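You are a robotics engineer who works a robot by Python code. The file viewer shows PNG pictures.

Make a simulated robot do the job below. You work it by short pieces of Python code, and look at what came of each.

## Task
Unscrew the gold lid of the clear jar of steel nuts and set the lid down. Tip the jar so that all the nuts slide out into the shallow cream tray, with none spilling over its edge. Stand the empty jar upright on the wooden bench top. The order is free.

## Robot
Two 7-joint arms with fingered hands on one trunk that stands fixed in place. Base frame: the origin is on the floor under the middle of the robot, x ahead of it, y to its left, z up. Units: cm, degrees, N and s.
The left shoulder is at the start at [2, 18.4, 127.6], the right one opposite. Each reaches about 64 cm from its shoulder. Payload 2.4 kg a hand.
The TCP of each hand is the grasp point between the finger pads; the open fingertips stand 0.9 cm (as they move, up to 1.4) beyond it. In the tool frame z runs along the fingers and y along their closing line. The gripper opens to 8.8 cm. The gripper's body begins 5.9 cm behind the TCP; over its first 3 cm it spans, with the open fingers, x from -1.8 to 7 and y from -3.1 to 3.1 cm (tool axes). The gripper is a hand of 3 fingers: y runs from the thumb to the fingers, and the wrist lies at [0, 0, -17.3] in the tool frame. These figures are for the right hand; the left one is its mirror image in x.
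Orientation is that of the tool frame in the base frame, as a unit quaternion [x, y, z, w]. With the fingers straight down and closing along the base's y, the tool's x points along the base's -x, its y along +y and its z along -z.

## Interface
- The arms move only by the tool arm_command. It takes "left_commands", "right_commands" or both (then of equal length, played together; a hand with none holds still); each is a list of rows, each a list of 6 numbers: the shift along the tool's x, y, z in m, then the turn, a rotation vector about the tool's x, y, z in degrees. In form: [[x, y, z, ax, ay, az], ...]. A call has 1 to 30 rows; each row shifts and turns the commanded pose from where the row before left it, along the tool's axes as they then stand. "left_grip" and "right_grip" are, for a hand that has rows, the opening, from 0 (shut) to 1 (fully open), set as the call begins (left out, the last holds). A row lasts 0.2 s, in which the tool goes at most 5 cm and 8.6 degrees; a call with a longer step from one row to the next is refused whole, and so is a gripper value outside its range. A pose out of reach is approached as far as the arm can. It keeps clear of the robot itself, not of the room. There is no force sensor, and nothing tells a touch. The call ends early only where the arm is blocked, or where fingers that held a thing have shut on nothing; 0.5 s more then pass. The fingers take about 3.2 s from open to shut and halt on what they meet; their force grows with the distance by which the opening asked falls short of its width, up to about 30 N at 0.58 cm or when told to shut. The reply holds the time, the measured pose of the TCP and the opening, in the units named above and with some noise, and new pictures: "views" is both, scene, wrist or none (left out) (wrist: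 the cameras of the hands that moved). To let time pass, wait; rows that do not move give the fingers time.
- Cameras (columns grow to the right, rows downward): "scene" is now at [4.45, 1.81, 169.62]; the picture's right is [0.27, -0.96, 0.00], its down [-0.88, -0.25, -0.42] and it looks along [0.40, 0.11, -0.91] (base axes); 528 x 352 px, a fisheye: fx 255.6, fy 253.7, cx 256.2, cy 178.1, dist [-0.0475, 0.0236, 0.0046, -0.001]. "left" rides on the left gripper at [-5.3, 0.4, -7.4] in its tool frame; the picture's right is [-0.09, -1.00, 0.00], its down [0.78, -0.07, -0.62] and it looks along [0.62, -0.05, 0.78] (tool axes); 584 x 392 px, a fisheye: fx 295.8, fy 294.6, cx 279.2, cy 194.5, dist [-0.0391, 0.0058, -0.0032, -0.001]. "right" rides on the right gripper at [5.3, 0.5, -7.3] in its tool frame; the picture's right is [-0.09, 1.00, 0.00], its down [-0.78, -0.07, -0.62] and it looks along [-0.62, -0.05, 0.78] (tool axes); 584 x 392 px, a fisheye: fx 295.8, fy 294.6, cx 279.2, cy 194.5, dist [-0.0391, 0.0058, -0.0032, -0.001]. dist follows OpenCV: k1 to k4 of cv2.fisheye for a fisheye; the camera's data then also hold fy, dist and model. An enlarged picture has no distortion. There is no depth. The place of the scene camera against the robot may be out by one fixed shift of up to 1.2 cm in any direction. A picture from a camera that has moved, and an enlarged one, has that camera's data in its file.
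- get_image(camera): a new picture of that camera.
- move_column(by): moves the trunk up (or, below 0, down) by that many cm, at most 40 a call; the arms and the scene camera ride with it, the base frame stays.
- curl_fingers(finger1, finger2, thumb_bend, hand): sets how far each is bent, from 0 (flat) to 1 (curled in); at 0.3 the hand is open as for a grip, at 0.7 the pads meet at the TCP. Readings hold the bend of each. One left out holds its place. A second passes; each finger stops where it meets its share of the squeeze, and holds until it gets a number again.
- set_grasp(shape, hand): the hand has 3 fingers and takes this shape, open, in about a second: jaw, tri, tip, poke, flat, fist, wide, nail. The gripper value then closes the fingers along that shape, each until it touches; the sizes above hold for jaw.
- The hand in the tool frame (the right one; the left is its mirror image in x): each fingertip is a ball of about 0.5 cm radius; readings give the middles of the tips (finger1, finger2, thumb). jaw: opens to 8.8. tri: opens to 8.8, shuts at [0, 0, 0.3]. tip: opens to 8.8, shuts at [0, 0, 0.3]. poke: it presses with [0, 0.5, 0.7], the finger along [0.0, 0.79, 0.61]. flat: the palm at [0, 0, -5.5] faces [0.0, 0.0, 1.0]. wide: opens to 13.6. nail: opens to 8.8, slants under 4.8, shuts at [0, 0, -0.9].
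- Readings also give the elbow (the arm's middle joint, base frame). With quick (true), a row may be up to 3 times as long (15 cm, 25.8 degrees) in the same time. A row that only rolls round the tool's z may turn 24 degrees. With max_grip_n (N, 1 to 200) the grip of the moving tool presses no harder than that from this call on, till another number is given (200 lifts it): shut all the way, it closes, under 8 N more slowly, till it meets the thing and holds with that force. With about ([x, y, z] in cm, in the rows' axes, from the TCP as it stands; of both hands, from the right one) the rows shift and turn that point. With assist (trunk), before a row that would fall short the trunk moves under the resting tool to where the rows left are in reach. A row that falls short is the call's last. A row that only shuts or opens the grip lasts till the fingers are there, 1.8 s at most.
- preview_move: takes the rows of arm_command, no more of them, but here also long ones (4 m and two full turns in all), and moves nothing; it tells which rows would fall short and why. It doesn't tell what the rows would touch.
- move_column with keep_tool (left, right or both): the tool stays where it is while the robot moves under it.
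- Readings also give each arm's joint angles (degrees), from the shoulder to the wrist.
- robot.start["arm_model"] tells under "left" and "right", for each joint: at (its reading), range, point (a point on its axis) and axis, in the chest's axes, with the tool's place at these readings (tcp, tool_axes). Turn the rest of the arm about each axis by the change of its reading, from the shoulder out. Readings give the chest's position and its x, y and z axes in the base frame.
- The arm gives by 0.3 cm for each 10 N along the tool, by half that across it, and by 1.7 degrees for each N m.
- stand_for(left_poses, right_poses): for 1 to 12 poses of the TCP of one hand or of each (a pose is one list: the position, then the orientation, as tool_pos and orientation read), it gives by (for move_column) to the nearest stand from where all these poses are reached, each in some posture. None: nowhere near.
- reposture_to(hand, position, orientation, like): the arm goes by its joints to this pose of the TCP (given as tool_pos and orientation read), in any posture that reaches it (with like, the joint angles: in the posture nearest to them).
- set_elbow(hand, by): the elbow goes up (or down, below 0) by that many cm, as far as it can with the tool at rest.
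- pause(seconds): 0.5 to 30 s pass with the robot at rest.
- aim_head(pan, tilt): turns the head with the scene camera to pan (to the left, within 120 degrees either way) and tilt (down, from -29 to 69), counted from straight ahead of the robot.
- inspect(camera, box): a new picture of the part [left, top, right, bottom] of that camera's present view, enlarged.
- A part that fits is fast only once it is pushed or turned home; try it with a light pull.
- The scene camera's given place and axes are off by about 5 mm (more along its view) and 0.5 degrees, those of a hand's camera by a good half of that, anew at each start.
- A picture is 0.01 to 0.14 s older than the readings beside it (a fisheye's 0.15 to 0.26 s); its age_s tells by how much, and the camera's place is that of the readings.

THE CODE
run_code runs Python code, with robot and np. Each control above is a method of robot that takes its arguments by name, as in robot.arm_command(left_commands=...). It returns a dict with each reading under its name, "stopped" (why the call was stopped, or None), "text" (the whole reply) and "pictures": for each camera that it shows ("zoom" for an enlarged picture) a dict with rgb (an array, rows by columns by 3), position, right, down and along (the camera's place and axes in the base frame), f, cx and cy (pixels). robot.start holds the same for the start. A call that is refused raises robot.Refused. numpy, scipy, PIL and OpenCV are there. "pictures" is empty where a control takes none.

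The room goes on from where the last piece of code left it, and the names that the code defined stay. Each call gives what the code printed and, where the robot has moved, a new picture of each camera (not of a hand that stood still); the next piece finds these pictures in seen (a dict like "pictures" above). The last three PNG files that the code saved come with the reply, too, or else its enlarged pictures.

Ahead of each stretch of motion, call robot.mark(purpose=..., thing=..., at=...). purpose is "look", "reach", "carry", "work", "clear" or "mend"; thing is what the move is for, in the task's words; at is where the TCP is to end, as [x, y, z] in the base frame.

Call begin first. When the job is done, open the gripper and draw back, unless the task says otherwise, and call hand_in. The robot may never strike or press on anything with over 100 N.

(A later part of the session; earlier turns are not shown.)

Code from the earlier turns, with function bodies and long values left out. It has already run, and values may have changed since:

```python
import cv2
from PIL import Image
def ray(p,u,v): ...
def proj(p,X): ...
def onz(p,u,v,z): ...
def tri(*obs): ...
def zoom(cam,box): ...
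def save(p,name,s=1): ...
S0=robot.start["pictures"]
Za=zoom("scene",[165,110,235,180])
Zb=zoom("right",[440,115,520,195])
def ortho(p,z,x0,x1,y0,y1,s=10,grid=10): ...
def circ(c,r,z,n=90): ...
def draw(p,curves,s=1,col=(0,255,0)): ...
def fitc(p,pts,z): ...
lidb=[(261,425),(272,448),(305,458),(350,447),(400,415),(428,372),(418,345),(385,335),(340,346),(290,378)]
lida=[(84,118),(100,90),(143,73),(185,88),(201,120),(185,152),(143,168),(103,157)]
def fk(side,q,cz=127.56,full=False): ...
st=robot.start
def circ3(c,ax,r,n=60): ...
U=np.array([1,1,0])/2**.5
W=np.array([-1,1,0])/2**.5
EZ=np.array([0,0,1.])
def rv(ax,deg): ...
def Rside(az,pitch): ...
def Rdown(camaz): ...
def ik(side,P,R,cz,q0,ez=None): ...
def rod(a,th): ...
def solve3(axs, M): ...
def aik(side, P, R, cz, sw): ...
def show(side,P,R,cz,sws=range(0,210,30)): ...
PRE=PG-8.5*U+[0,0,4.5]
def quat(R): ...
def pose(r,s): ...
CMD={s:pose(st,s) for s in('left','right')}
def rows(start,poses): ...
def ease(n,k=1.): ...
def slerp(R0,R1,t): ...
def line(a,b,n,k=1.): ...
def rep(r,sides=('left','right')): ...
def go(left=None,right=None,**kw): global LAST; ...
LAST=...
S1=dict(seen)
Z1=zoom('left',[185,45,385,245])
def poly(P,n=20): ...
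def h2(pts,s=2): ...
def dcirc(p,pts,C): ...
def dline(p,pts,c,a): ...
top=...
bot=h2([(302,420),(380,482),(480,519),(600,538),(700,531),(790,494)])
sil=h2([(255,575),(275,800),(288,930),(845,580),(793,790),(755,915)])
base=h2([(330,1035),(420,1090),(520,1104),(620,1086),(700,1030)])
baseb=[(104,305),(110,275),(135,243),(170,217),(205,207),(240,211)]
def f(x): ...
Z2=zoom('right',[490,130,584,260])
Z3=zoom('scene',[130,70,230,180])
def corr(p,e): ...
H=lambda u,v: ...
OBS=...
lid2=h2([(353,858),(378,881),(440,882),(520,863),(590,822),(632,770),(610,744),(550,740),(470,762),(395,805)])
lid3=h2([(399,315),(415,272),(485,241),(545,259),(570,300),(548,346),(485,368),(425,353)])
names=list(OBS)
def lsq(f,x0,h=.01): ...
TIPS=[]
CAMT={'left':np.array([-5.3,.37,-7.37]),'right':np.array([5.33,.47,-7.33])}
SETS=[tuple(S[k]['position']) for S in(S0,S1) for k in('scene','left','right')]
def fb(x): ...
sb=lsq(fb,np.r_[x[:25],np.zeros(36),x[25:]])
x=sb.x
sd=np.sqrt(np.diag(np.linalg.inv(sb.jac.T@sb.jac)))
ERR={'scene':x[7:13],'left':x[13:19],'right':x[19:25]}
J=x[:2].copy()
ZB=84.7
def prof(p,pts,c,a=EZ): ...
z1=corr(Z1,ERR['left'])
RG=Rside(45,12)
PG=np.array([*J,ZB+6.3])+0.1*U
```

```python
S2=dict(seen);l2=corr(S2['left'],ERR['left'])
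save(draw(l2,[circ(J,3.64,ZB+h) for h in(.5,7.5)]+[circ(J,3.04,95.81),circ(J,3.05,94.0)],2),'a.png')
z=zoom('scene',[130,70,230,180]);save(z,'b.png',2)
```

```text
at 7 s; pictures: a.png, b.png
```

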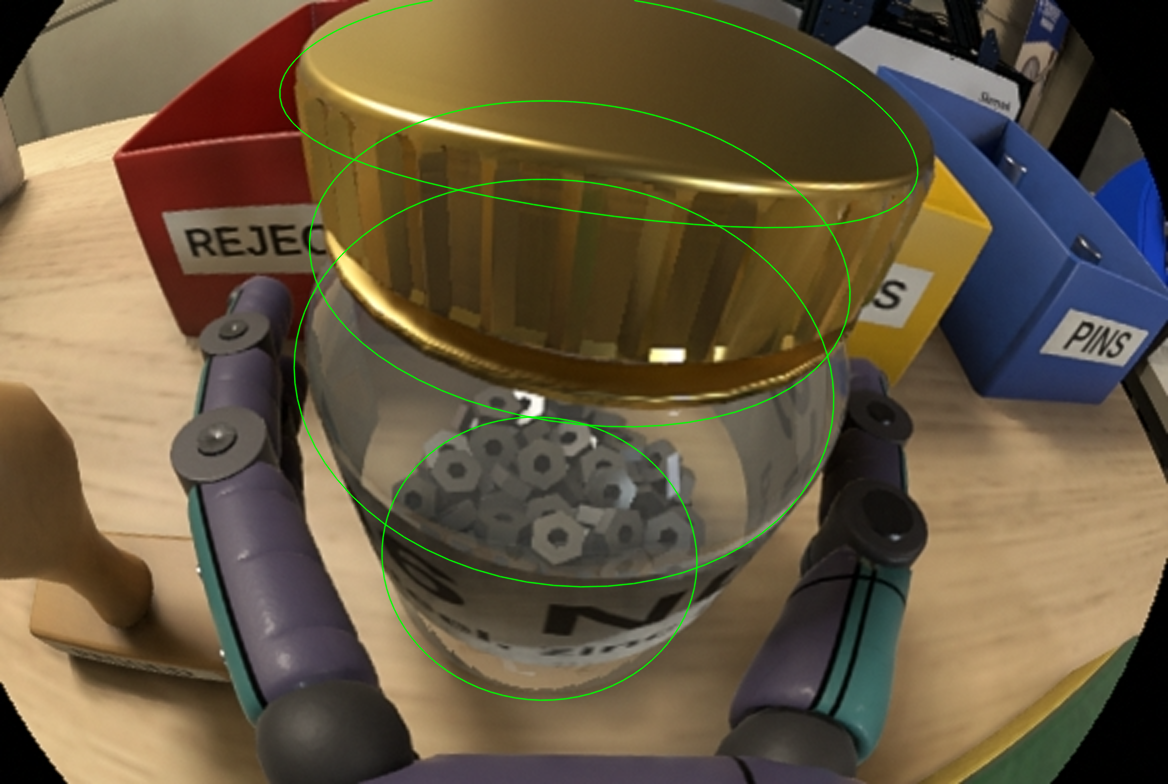

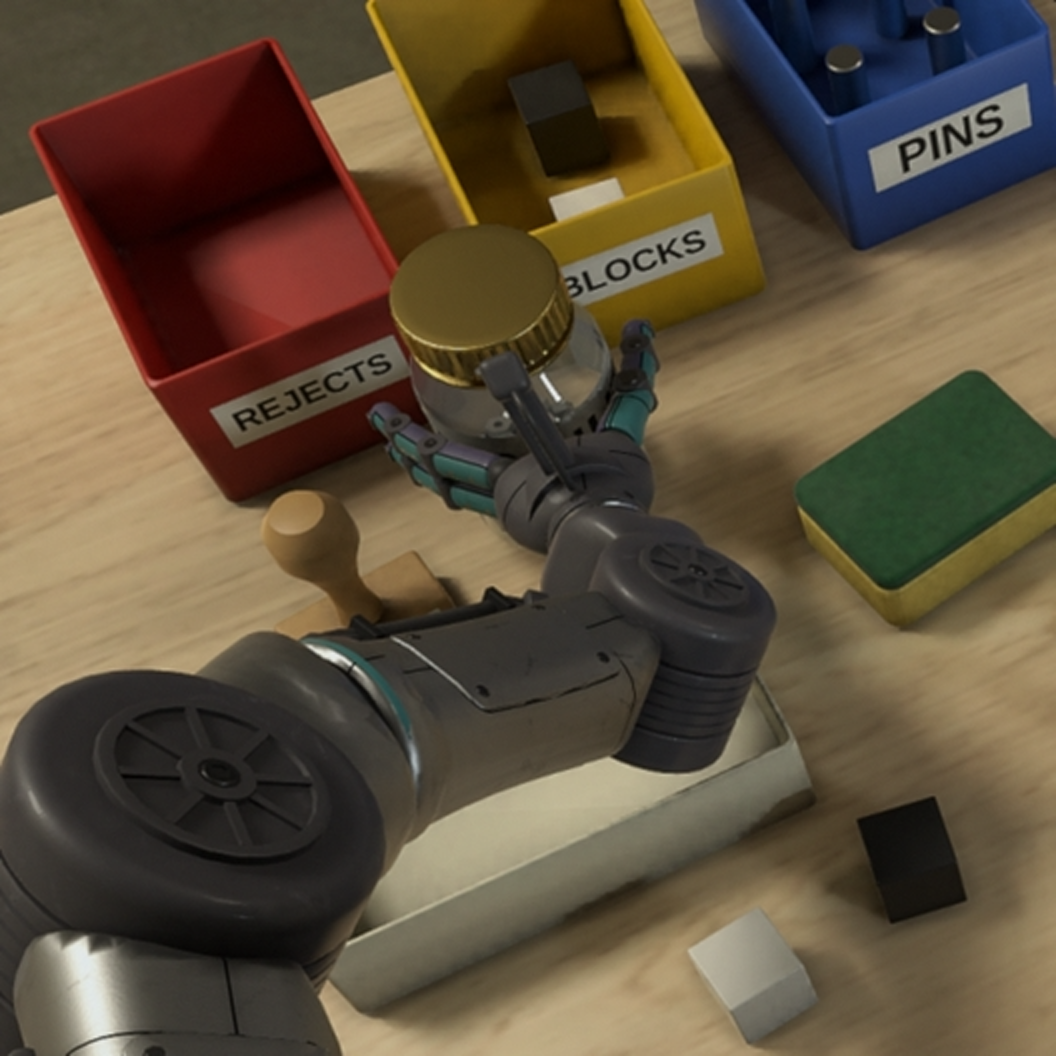

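```python
print(LAST['chest axes'],LAST['head pan, tilt'],z['along'].tolist(),Z3['along'].tolist())
top2=h2([(312,68),(350,97),(430,125),(520,148),(620,170),(700,183),(790,189),(860,187),(910,179),(931,150),(890,100),(800,48),(700,8),(330,20)])
ring2=h2([(330,248),(380,308),(450,360),(540,392),(640,406),(720,400),(790,378),(830,348)])
f=lambda v:np.r_[dcirc(l2,top2,circ(J,3.04,95.81,300)+v),dcirc(l2,ring2,circ(J,3.05,94.0,300)+v)]
s=lsq(f,np.zeros(3));P,R=pose(LAST,'left');print(s.x,np.abs(s.fun).max())
d=np.array([*J,95.81])+s.x-(S2['left']['position']-R@CAMT['left']);print('lid top from TCP u,w,z',d@U,d@W,d[2])
robot.mark(purpose="reach",thing="clear jar of steel nuts",at=PG.tolist())
PG2=PG+np.clip(d@W,-.3,.3)*W
r=go(left=[(PG2,RG)]*6,left_grip=0)
```

```text
[[1.0, 0.0, -0.0003], [0.0, 1.0, -0.0001], [0.0003, 0.0001, 1.0]] [15.7, 65.4] [0.4, 0.1121, -0.9096] [0.3997, 0.1119, -0.9098]
[ 0.24 -0.04  0.2 ] 6.291930333023009
lid top from TCP u,w,z -0.02392882316487302 -0.1223340712991471 5.192935940589976
t 9.0 stopped None chest [0.03, 0.0, 110.2]
left [50.13, 43.91, 90.82] err [0.07, -0.04, -0.18] [-0.26, 0.27, 0.05] w 6.54 tips [[-0.72, 3.77, 0.44], [0.76, 3.8, 0.36], [0.0, -3.7, 0.28]] q [87.7, 44.7, 49.1, 65.1, 9.4, 58.5, 38.0] el [20.5, 33.74, 107.46]
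right [27.29, 4.19, 108.28] err [-0.05, 0.02, 0.0] [0.0, 0.0, 0.0] w 8.82 tips [[0.76, 4.88, 0.45], [-0.7, 4.97, 0.39], [0.02, -4.99, 0.3]] q [149.0, -4.7, 56.3, 85.8, -24.0, -73.6, -29.8] el [15.37, -14.18, 129.93]
at 9 s; pictures: scene, left
```

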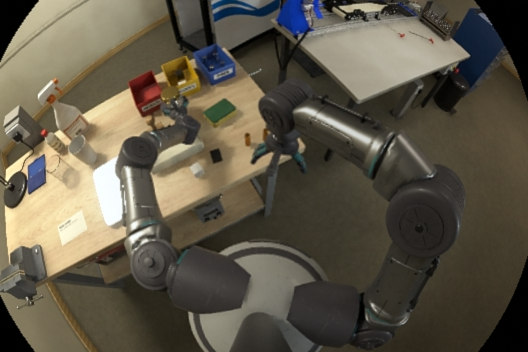

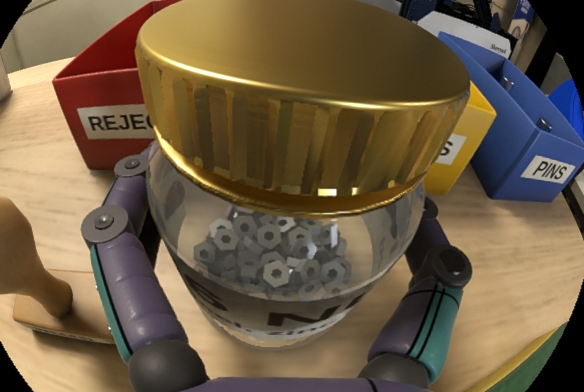

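```python
S3=dict(seen);save(S3['left'],'a.png',2)
HP=np.array([36,3,98.]);HR=Rside(-45,12)
show('left',HP,HR,110,(90,120,150))
for ca in(-20,-35,-50):
    print(ca);show('right',HP+[0,0,4.6],Rdown(ca),110,(140,150,160,170))
show('right',*CMD['right'],110,(140,150,160,170))
```

```text
90 [ 73.73  53.14  84.74 131.28  -8.59  34.64  -4.99] [ 17.74  36.   105.18] 0.0
   120 [ 108.88   41.26   43.91  131.28  149.07  -44.73 -143.07] [ 20.79  32.84 114.44] 0.01
   120 [108.88  41.26  43.91 131.28 -30.93  44.73  36.93] [ 20.79  32.84 114.44] 0.01
   150 [ 125.12   18.88   21.05  131.28  141.79  -61.1  -114.06] [ 22.2   25.28 121.22] 0.01
   150 [125.12  18.88  21.05 131.28 -38.21  61.1   65.94] [ 22.2   25.28 121.22] 0.01
-20
   140 [126.73  -5.89  55.32  66.39 -39.82 -76.93 164.24] [ 21.81 -13.85 122.93] 0.01
   140 [126.73  -5.89  55.32  66.39 140.18  76.93 -15.76] [ 21.81 -13.85 122.93] 0.02
   150 [130.88  -9.18  47.36  66.39 -30.36 -73.67 159.44] [ 20.81 -12.73 123.94] 0.01
   150 [130.88  -9.18  47.36  66.39 149.64  73.67 -20.56] [ 20.81 -12.73 123.94] 0.02
   160 [134.57 -13.    39.56  66.39 -20.5  -71.24 154.07] [ 19.78 -11.44 124.68] 0.01
   160 [134.57 -13.    39.56  66.39 159.5   71.24 -25.93] [ 19.78 -11.44 124.68] 0.01
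   170 [137.75 -17.27  31.89  66.39 -10.33 -69.73 148.26] [ 18.75 -10.02 125.14] 0.01
-35
   140 [126.73  -5.89  55.32  66.39 140.18  76.93  -0.76] [ 21.81 -13.85 122.93] 0.02
   150 [130.88  -9.18  47.36  66.39 149.63  73.67  -5.56] [ 20.81 -12.73 123.94] 0.02
   160 [134.57 -13.    39.56  66.39 -20.51 -71.23 169.07] [ 19.78 -11.44 124.68] 0.01
   160 [134.57 -13.    39.56  66.39 159.49  71.23 -10.93] [ 19.78 -11.44 124.68] 0.01
   170 [137.75 -17.27  31.89  66.39 -10.33 -69.73 163.26] [ 18.75 -10.02 125.14] 0.01
-50
   140 [ 126.73   -5.89   55.32   66.39  -39.83  -76.93 -165.75] [ 21.81 -13.85 122.93] 0.02
   140 [126.73  -5.89  55.32  66.39 140.17  76.93  14.25] [ 21.81 -13.85 122.93] 0.02
   150 [ 130.88   -9.18   47.36   66.39  -30.37  -73.67 -170.56] [ 20.81 -12.73 123.94] 0.01
   150 [130.88  -9.18  47.36  66.39 149.63  73.67   9.44] [ 20.81 -12.73 123.94] 0.02
   160 [134.57 -13.    39.56  66.39 159.49  71.23   4.07] [ 19.78 -11.44 124.68] 0.02
   140 [140.42  -0.36  66.93  85.55 -36.7  -78.9  -20.68] [ 18.05 -15.89 127.8 ] 0.01
   140 [140.42  -0.36  66.93  85.55 143.3   78.9  159.32] [ 18.05 -15.89 127.8 ] 0.02
   150 [146.26  -3.3   59.54  85.55 -28.22 -75.13 -26.77] [ 16.32 -14.82 129.04] 0.01
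   150 [146.26  -3.3   59.54  85.55 151.78  75.13 153.23] [ 16.32 -14.82 129.04] 0.02
   160 [151.7   -6.96  52.46  85.55 -19.22 -72.3  -33.48] [ 14.57 -13.49 129.96] 0.01
   160 [151.7   -6.96  52.46  85.55 160.78  72.3  146.52] [ 14.57 -13.49 129.96] 0.02
   170 [156.7  -11.24  45.67  85.55  -9.81 -70.54 -40.66] [ 12.84 -11.94 130.52] 0.01
at 9 s; pictures: a.png
```

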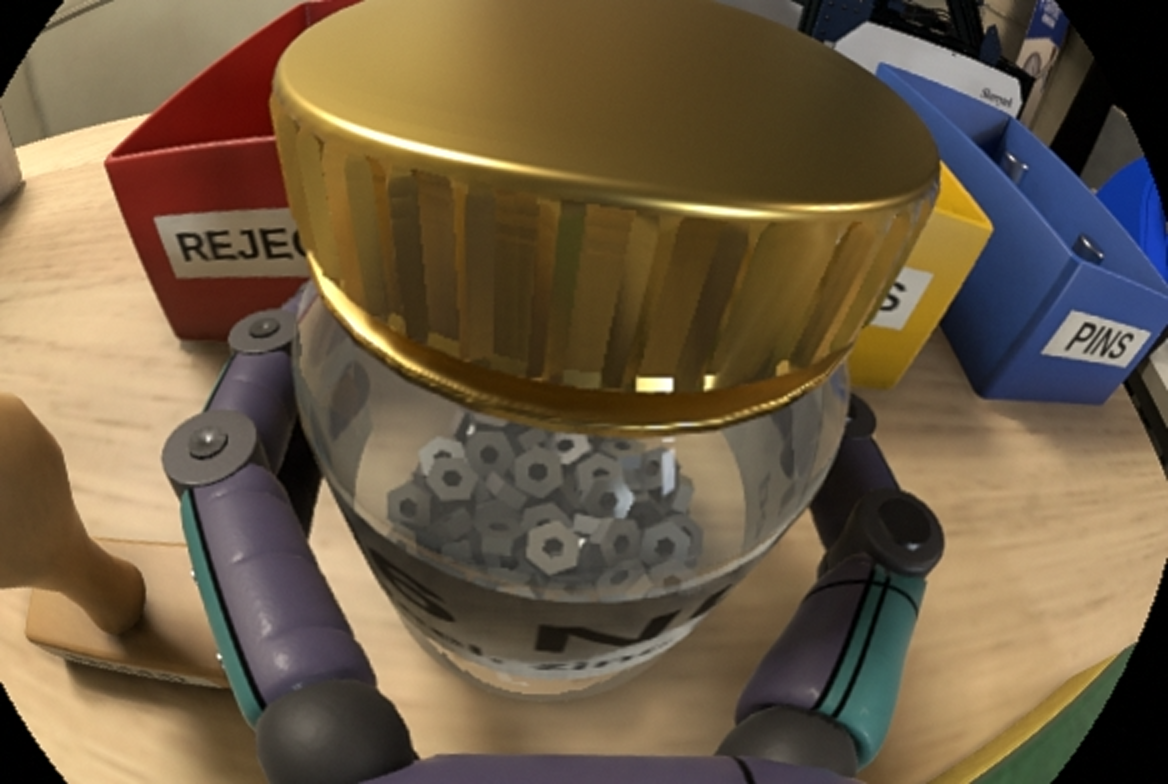

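```python
def tcam(side,p,r):
    # camera picture expressed in the tool frame
    P,R=pose(r,side);q=dict(p);q['position']=CAMT[side].copy()
    for k in('right','down','along'): q[k]=TAX[side][k]
    return corr(q,ERR[side])
TAX={s_:{k:pose(st,s_)[1].T@S0[s_][k] for k in('right','down','along')} for s_ in('left','right')}
t3=tcam('left',S3['left'],LAST);print(t3['position'])
def onx(p,u,v,x_):
    o,d=ray(p,u,v);return o+d*(x_-o[0])/d[0]
for nm,uv,xx in(('open f prox',(215,437),-1.5),('open f dist',(231,328),-1.42),('open t prox',(888,515),-.8),('open t dist',(881,411),-.7),('shut f prox',(205,441),-1.5),('shut f dist',(263,327),-1.42),('shut t prox',(905,525),-.8),('f prox outer',(163,455),-1.4),('t prox outer',(943,540),-.7),('base f',(335,750),-.77),('base t',(785,775),0)):
    print(nm,onx(t3,*H(*uv),xx))
top3=h2([(285,78),(322,112),(400,143),(500,169),(600,192),(700,208),(790,214),(860,210),(915,196),(937,160),(900,105),(800,45),(700,6),(310,25)])
ring3=h2([(318,270),(365,330),(440,385),(530,418),(640,433),(720,425),(790,402),(832,368)])
sil3=h2([(330,490),(372,570),(405,630),(800,512),(745,578),(700,635)])
base3=h2([(440,668),(500,697),(550,703),(620,690),(670,663)])
a0=RG.T@EZ;e1=RG.T@U;e2=RG.T@W
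def jarfit(t,top,ring,sil,base,x0=(0,0,5.2,0,0)):
    def f(v):
        c=e1*v[0]+e2*v[1]+a0*v[2];a=a0+np.radians(v[3])*e1+np.radians(v[4])*e2;a/=np.linalg.norm(a)
        return np.r_[dcirc(t,top,circ3(c,a,3.0,300)),dcirc(t,ring,circ3(c-1.82*a,a,3.02,300)),(dline(t,sil,c,a)-3.58)*20,dcirc(t,base,circ3(c-10.7*a,a,3.55,300))]
    s=lsq(f,np.array(x0,float));print('jar in hand',s.x,np.abs(s.fun).max());return s.x
JH=jarfit(t3,top3,ring3,sil3,base3)
print('lens rel lid top',(t3['position']@e1-JH[0]),(t3['position']@a0-JH[2]))
z=zoom('scene',[155,88,205,138]);save(z,'a.png',2)
z4=zoom('right',[490,170,560,250]);save(z4,'b.png',2)
```

```text
[-5.34  0.58 -7.03]
open f prox [-1.5   3.71 -3.34]
open f dist [-1.42  4.53 -1.28]
open t prox [-0.8  -3.65 -3.28]
open t dist [-0.7  -4.54 -1.2 ]
shut f prox [-1.5   3.8  -3.41]
shut f dist [-1.42  4.06 -1.23]
shut t prox [-0.8  -3.85 -3.44]
f prox outer [-1.4   4.31 -3.59]
t prox outer [-0.7  -4.46 -3.63]
base f [-0.77  1.93 -5.94]
base t [ 0.   -2.   -5.94]
jar in hand [-0.32 -0.05  5.18  0.81 -0.42] 4.407973674754397
lens rel lid top -5.447690748710927 1.5075536521638782
at 9 s; pictures: a.png, b.png
```

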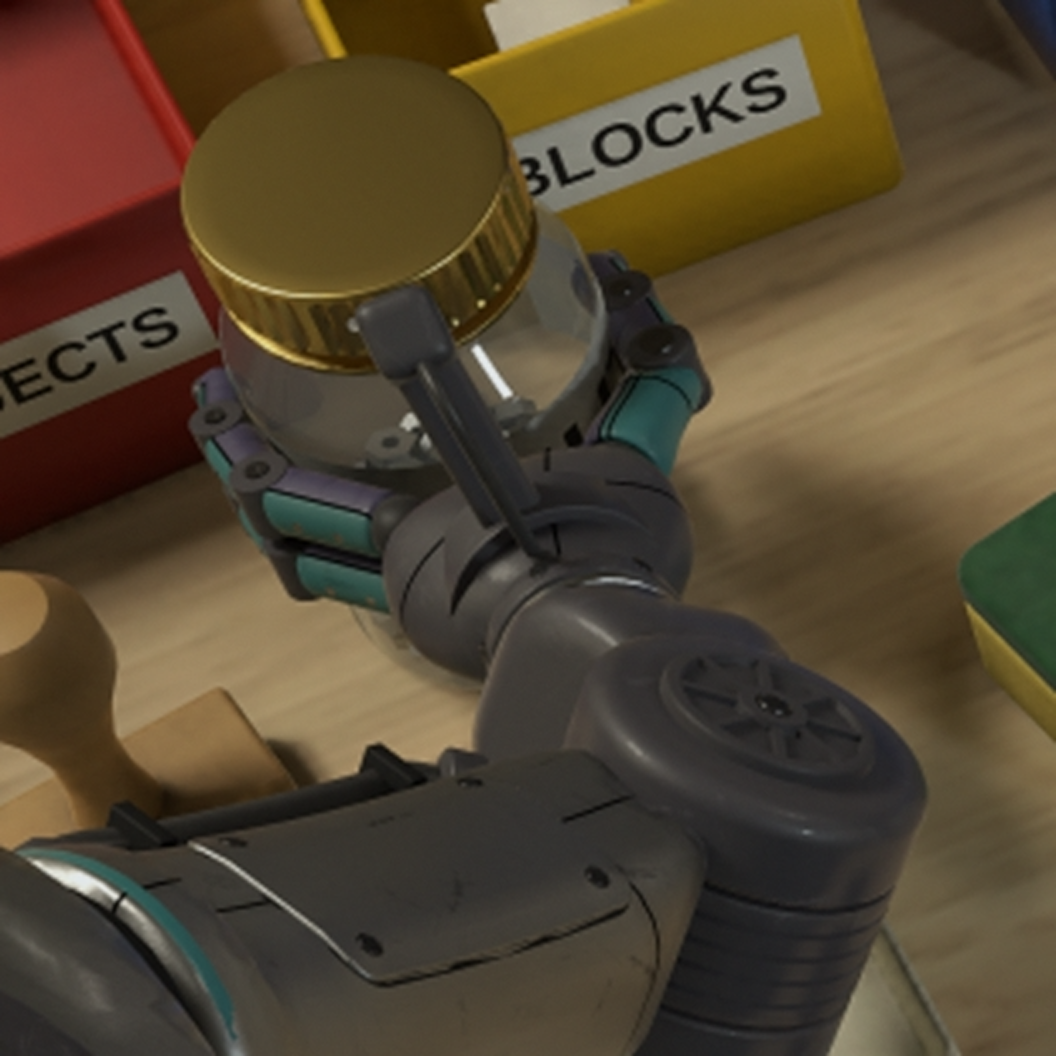

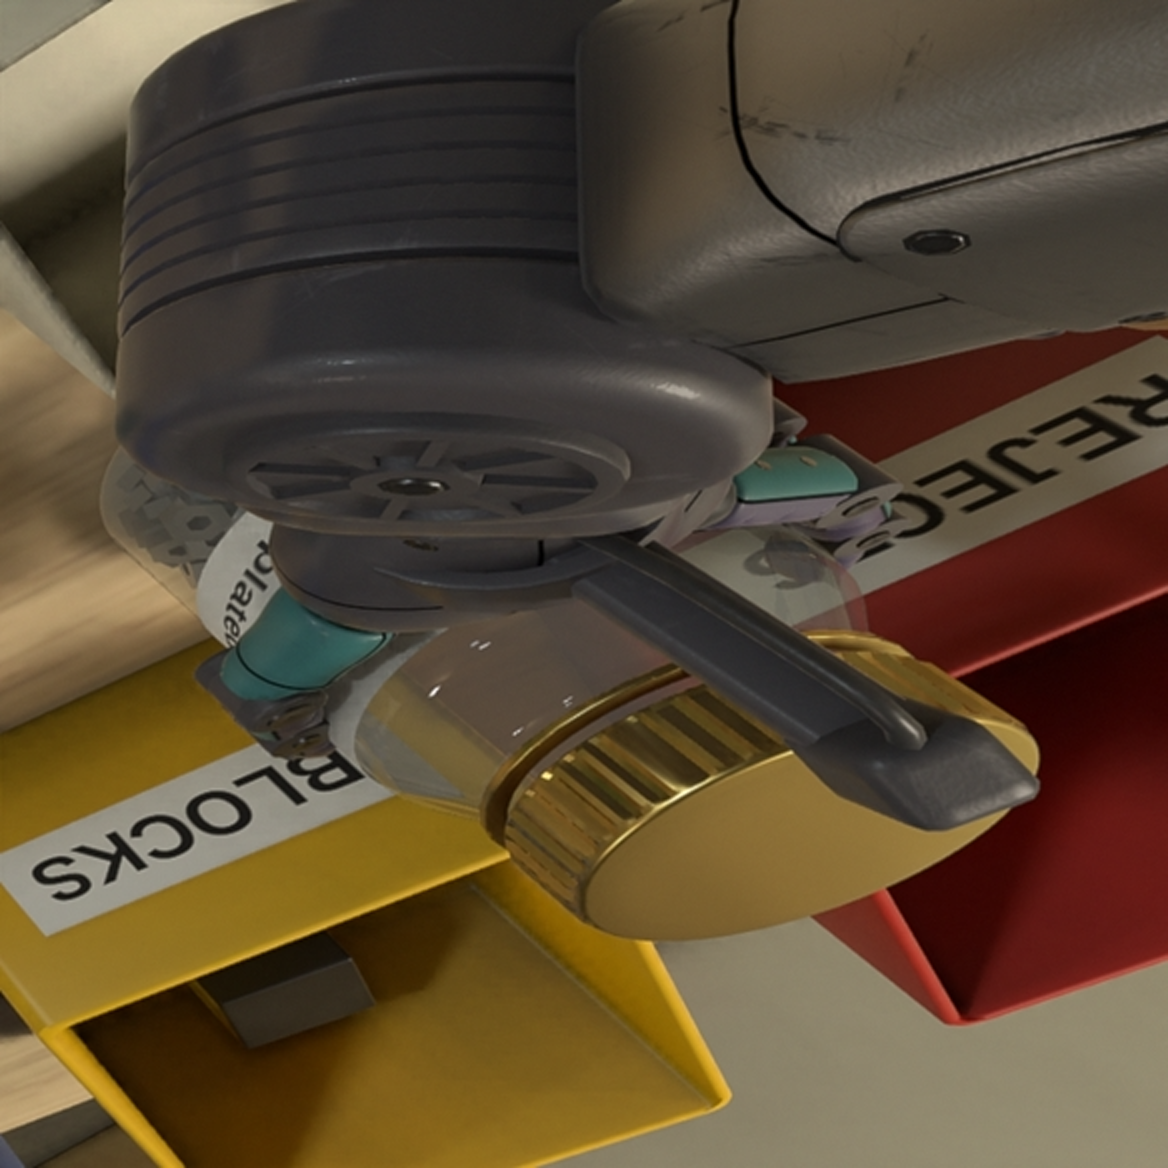

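```python
def sm(t): t=np.clip(t,0,1);return 0.5-0.5*np.cos(np.pi*t)
def trap(n,k=3):
    w=np.minimum(1,np.minimum(np.arange(1,n+1),np.arange(n,0,-1))/(k+1));return np.cumsum(w)/w.sum()
n=28;P0,R0=CMD['left'];w0=P0-12*R0[:,2];w1=HP-12*HR[:,2];L=[]
for i in range(1,n+1):
    a=sm((i-5)/(n-5));R=Rside(45-90*a,12);w=w0+(w1-w0)*a;p=w+12*R[:,2];p[2]=P0[2]+(HP[2]-P0[2])*sm(i/8);L.append((p,R))
LT=HP+HR@(e1*JH[0]+e2*JH[1]+a0*JH[2])-[0,0,.3];HOV=np.array([LT[0],LT[1],108.5]);print(LT)
Pr=CMD['right'][0]
Rr=[(Pr+(HOV-Pr)*sm((i+1)/20),Rdown(180-205*t)) for i,t in enumerate(trap(n))]
pv=robot.preview_move(left_commands=rows(CMD['left'],L),right_commands=rows(CMD['right'],Rr));print(pv['text'])
if 'every row is in reach' in pv:
    robot.mark(purpose="carry",thing="clear jar of steel nuts",at=HP.tolist())
    r=go(left=L,right=Rr)
Image.new('RGB',(8,8)).save('a.png')
```

```text
[ 35.74   3.19 102.88]
every row is in reach
left fingertips at the last pose, as now bent (base frame): [[39.1, 5.2, 98.6], [38.8, 5.4, 97.0], [33.6, 0.1, 97.8]]
right fingertips at the last pose, as now bent (base frame): [[34.3, -1.6, 108.2], [32.8, -0.9, 108.2], [37.7, 7.7, 108.3]]
t 14.9 stopped None chest [0.03, 0.0, 110.19]
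left [36.01, 2.92, 97.91] err [0.01, -0.08, -0.09] [-0.09, 0.06, -0.17] w 6.16 tips [[-0.72, 3.77, 0.44], [0.76, 3.8, 0.36], [-0.05, -3.63, 0.32]] q [102.2, 45.3, 51.8, 131.1, -27.2, 41.5, 28.5] el [19.8, 34.04, 112.54]
right [35.72, 3.09, 108.57] err [-0.02, -0.1, 0.07] [0.06, -0.25, -0.04] w 8.82 tips [[0.76, 4.88, 0.45], [-0.7, 4.97, 0.39], [0.02, -4.99, 0.3]] q [142.4, -18.5, 30.3, 56.8, -5.0, -82.2, 150.3] el [17.44, -9.49, 126.42]
at 15 s; pictures: scene, right, left, a.png
```

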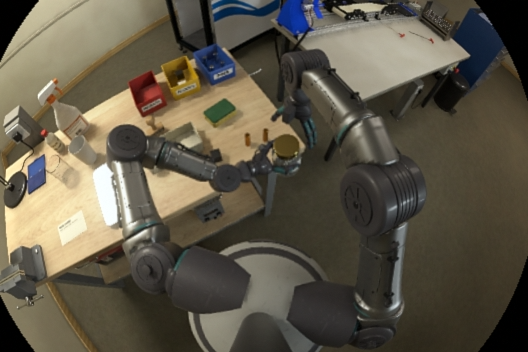

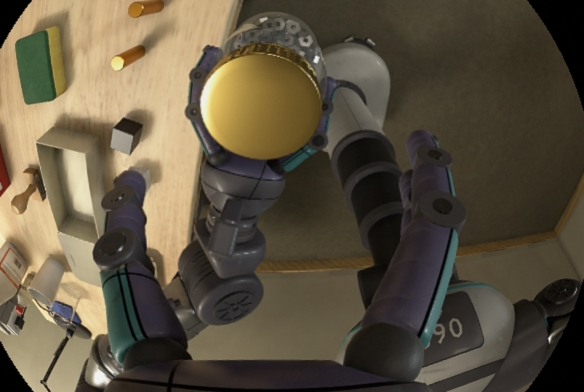

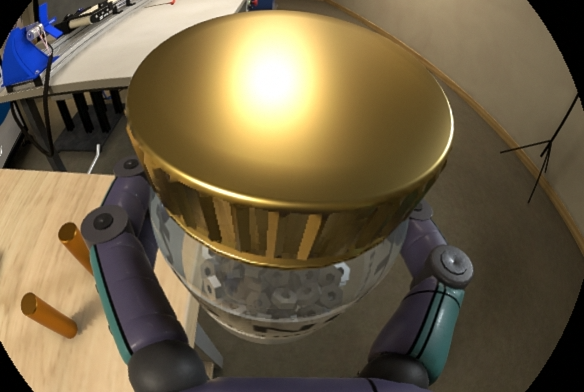

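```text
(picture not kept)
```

```python
S4=dict(seen);print(LAST['text'])
l4=robot.get_image(camera='left')['pictures']['left']
print(np.abs(l4['rgb'].astype(int)-S4['left']['rgb']).mean())
save(l4,'a.png',2)
Z5=zoom('right',[170,5,360,195]);save(Z5,'b.png',2)
Z6=zoom('scene',[240,120,310,190]);save(Z6,'c.png',2)
```

```text
time_s: 14.9
left_tool_pos: [36.01, 2.92, 97.91]
left_orientation: [0.296, 0.719, -0.241, 0.581]
left_gripper_width: 6.16
left_shape: jaw
left_bend: [0.4, 0.4, 0.44]
left_fingertips: [[-0.72, 3.77, 0.44], [0.76, 3.8, 0.36], [-0.05, -3.63, 0.32]]
left_joint angles: [102.2, 45.3, 51.8, 131.1, -27.2, 41.5, 28.5]
left_elbow: [19.8, 34.04, 112.54]
right_tool_pos: [35.72, 3.09, 108.57]
right_orientation: [0.976, -0.216, -0.002, -0.001]
right_gripper_width: 8.82
right_shape: jaw
right_bend: [0.3, 0.3, 0.3]
right_fingertips: [[0.76, 4.88, 0.45], [-0.7, 4.97, 0.39], [0.02, -4.99, 0.3]]
right_joint angles: [142.4, -18.5, 30.3, 56.8, -5.0, -82.2, 150.3]
right_elbow: [17.44, -9.49, 126.42]
left joints allow a turn about the tool's z of: [270.0, -240.0]
right joints allow a turn about the tool's z of: [20.0, -350.0]
trunk travel left (down, up): [-31.4, 51.6]
chest position: [0.03, 0.0, 110.19]
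chest axes: [[1.0, 0.0, -0.0004], [0.0, 1.0, -0.0001], [0.0004, 0.0001, 1.0]]
head pan, tilt: [15.7, 65.4]
5.423269907277979
at 15 s; pictures: a.png, b.png, c.png
```

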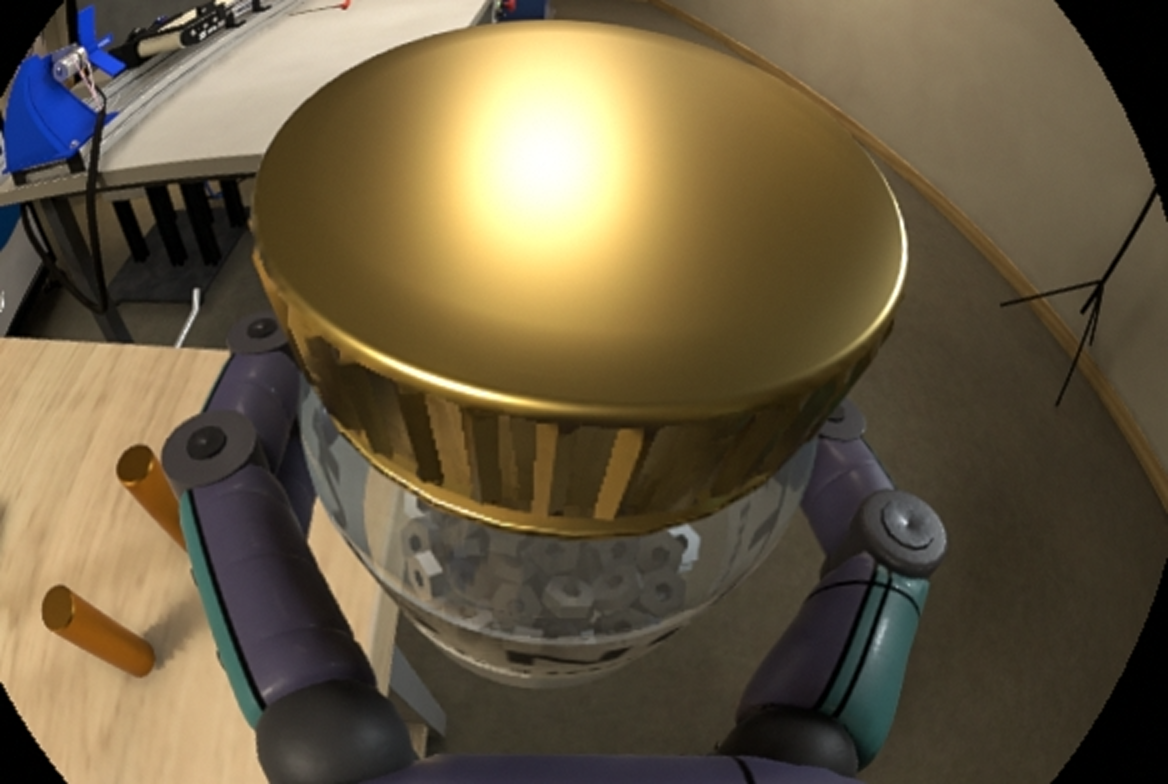

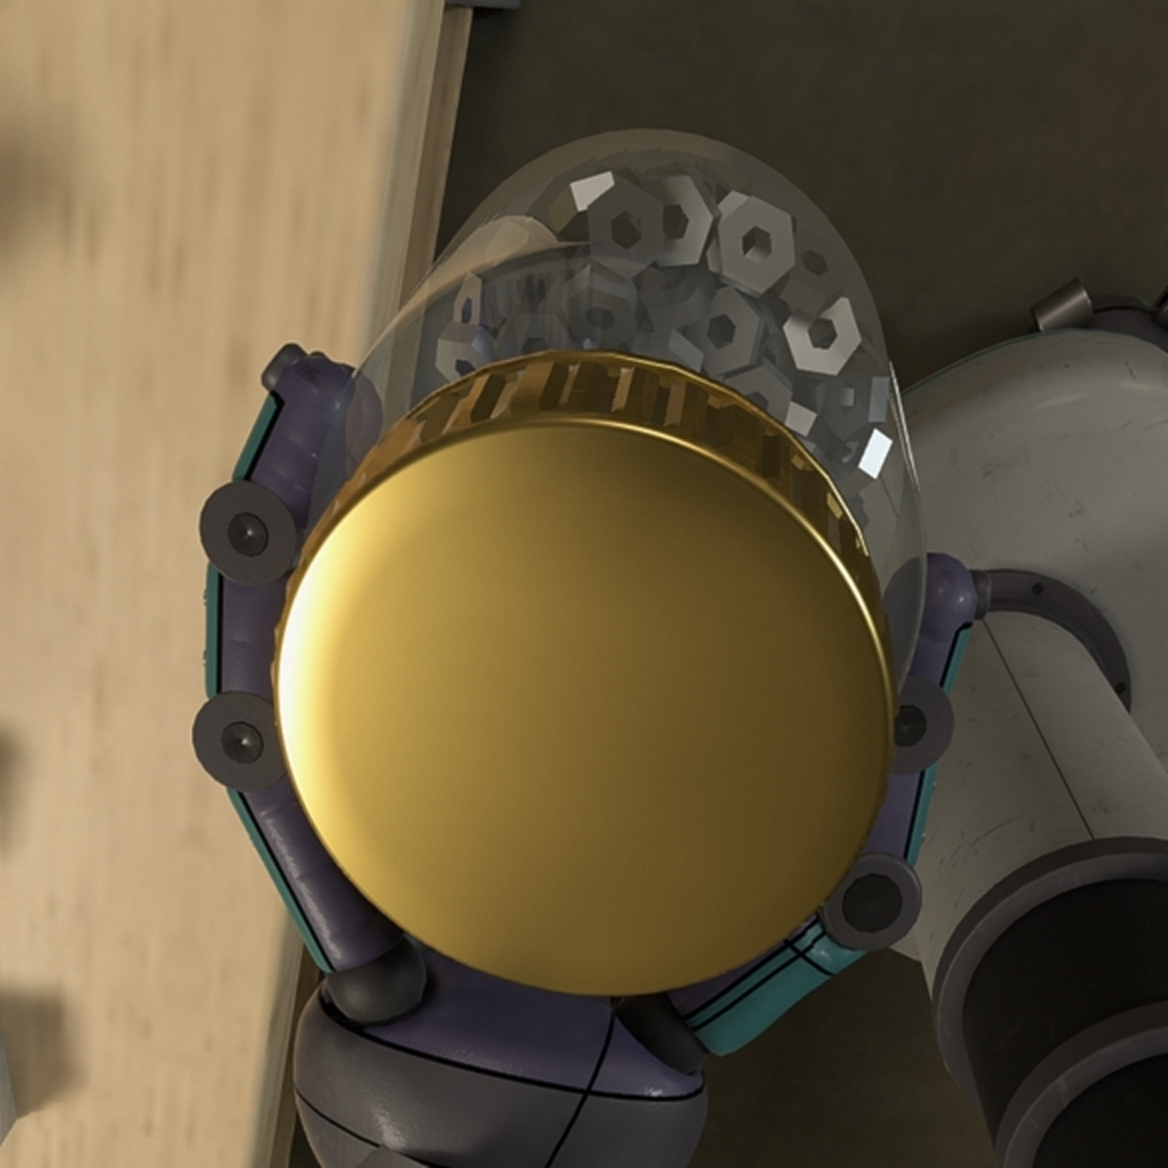

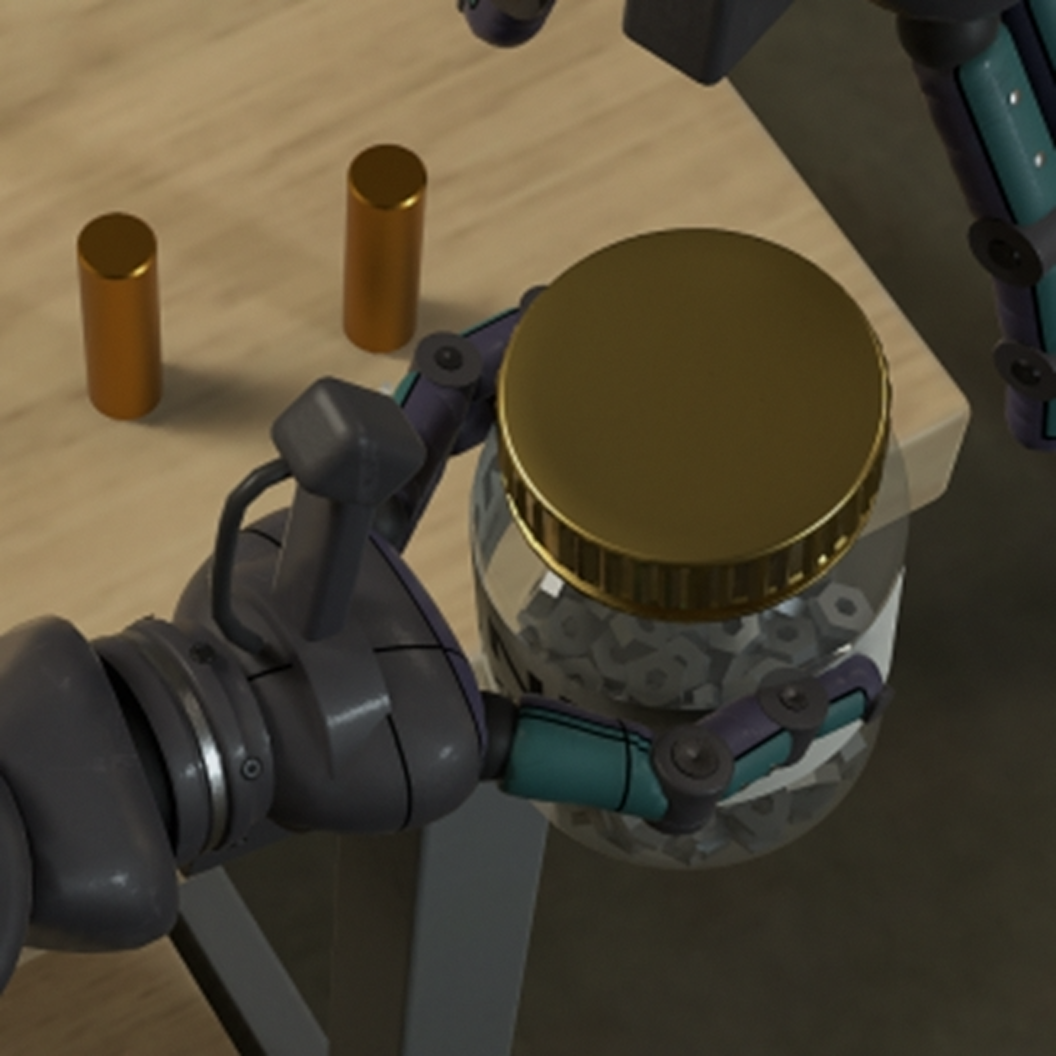

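```python
top4=h2([(256,205),(272,140),(350,72),(450,32),(560,20),(700,42),(800,95),(880,170),(905,250),(880,322),(800,378),(700,403),(600,412),(500,402),(400,370),(300,303)])
ring4=h2([(335,425),(400,480),(480,516),(590,533),(680,521),(760,484)])
sil4=h2([(325,505),(385,590),(790,520),(720,600)])
base4=h2([(450,662),(500,683),(550,688),(610,678)])
JH4=jarfit(t3,top4,ring4,sil4,base4,(0,0,4,0,0))
def flow(a,b,pts):
    g=lambda p:cv2.cvtColor(p['rgb'],cv2.COLOR_RGB2GRAY)
    p0=np.array(pts,np.float32);p1,s_,e=cv2.calcOpticalFlowPyrLK(g(a),g(b),p0,None,winSize=(31,31));return (p1-p0)
PTS=[(270,215),(310,220),(225,205),(305,258),(270,256)]
print(flow(S4['left'],l4,PTS),S4['left']['age_s'],l4['age_s'])
```

```text
jar in hand [-0.83  0.22  4.42 -4.81  1.41] 2.295595104653252
[[-0.29 -0.12]
 [-0.   -0.09]
 [ 0.03 -0.05]
 [-0.04 -0.01]
 [-0.15 -0.02]] 0.189 0.189
at 15 s; pictures: none, as the robot has not moved
```

```python
r=robot.pause(seconds=0.5);rep(r);print(r['left_bend']);LAST=r
l5=robot.get_image(camera='left')['pictures']['left']
print(flow(l4,l5,PTS))
```

```text
t 15.4 stopped None chest [0.04, 0.01, 110.19]
left [36.03, 2.93, 97.91] err [0.03, -0.07, -0.09] [-0.09, 0.06, -0.17] w 6.16 tips [[-0.72, 3.77, 0.44], [0.76, 3.8, 0.36], [-0.05, -3.63, 0.32]] q [102.2, 45.3, 51.8, 131.1, -27.2, 41.5, 28.5] el [19.8, 34.04, 112.54]
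right [35.73, 3.08, 108.56] err [-0.01, -0.11, 0.06] [0.06, -0.25, -0.18] w 8.82 tips [[0.76, 4.88, 0.45], [-0.7, 4.97, 0.39], [0.02, -4.99, 0.3]] q [142.4, -18.5, 30.3, 56.8, -5.1, -82.2, 150.2] el [17.44, -9.49, 126.42]
[0.4, 0.4, 0.44]
[[ 0.03 -0.04]
 [-0.03  0.06]
 [ 0.04 -0.04]
 [-0.08  0.06]
 [-0.01 -0.03]]
at 15 s; pictures: scene
```

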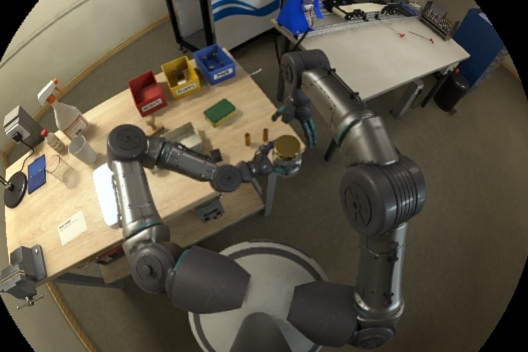

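```python
Z7=zoom('right',[185,185,275,275]);
PL,RL=pose(LAST,'left');PL=(PL+S4['left']['position']-RL@CAMT['left'])/2
def jarpose(v,P,R):
    a=a0+np.radians(v[3])*e1+np.radians(v[4])*e2;a/=np.linalg.norm(a);return P+R@(e1*v[0]+e2*v[1]+a0*v[2]),R@a
c,a=jarpose(JH4,PL,RL);print(c,a)
lens=PL+RL@t3['position']
def jarc(c,a): return [circ3(c,a,3.0),circ3(c-1.82*a,a,3.02),circ3(c-10.7*a,a,3.55)]
save(draw(corr(Z7,ERR['right']),[lens[None]],2),'a.png')
save(draw(corr(Z5,ERR['right']),jarc(c,a),2),'b.png')
save(draw(corr(Z6,ERR['scene']),jarc(c,a)+[lens[None]],2),'c.png')
```

```text
[ 35.7    3.77 102.33] [-0.04  0.08  1.  ]
at 15 s; pictures: a.png, b.png, c.png
```

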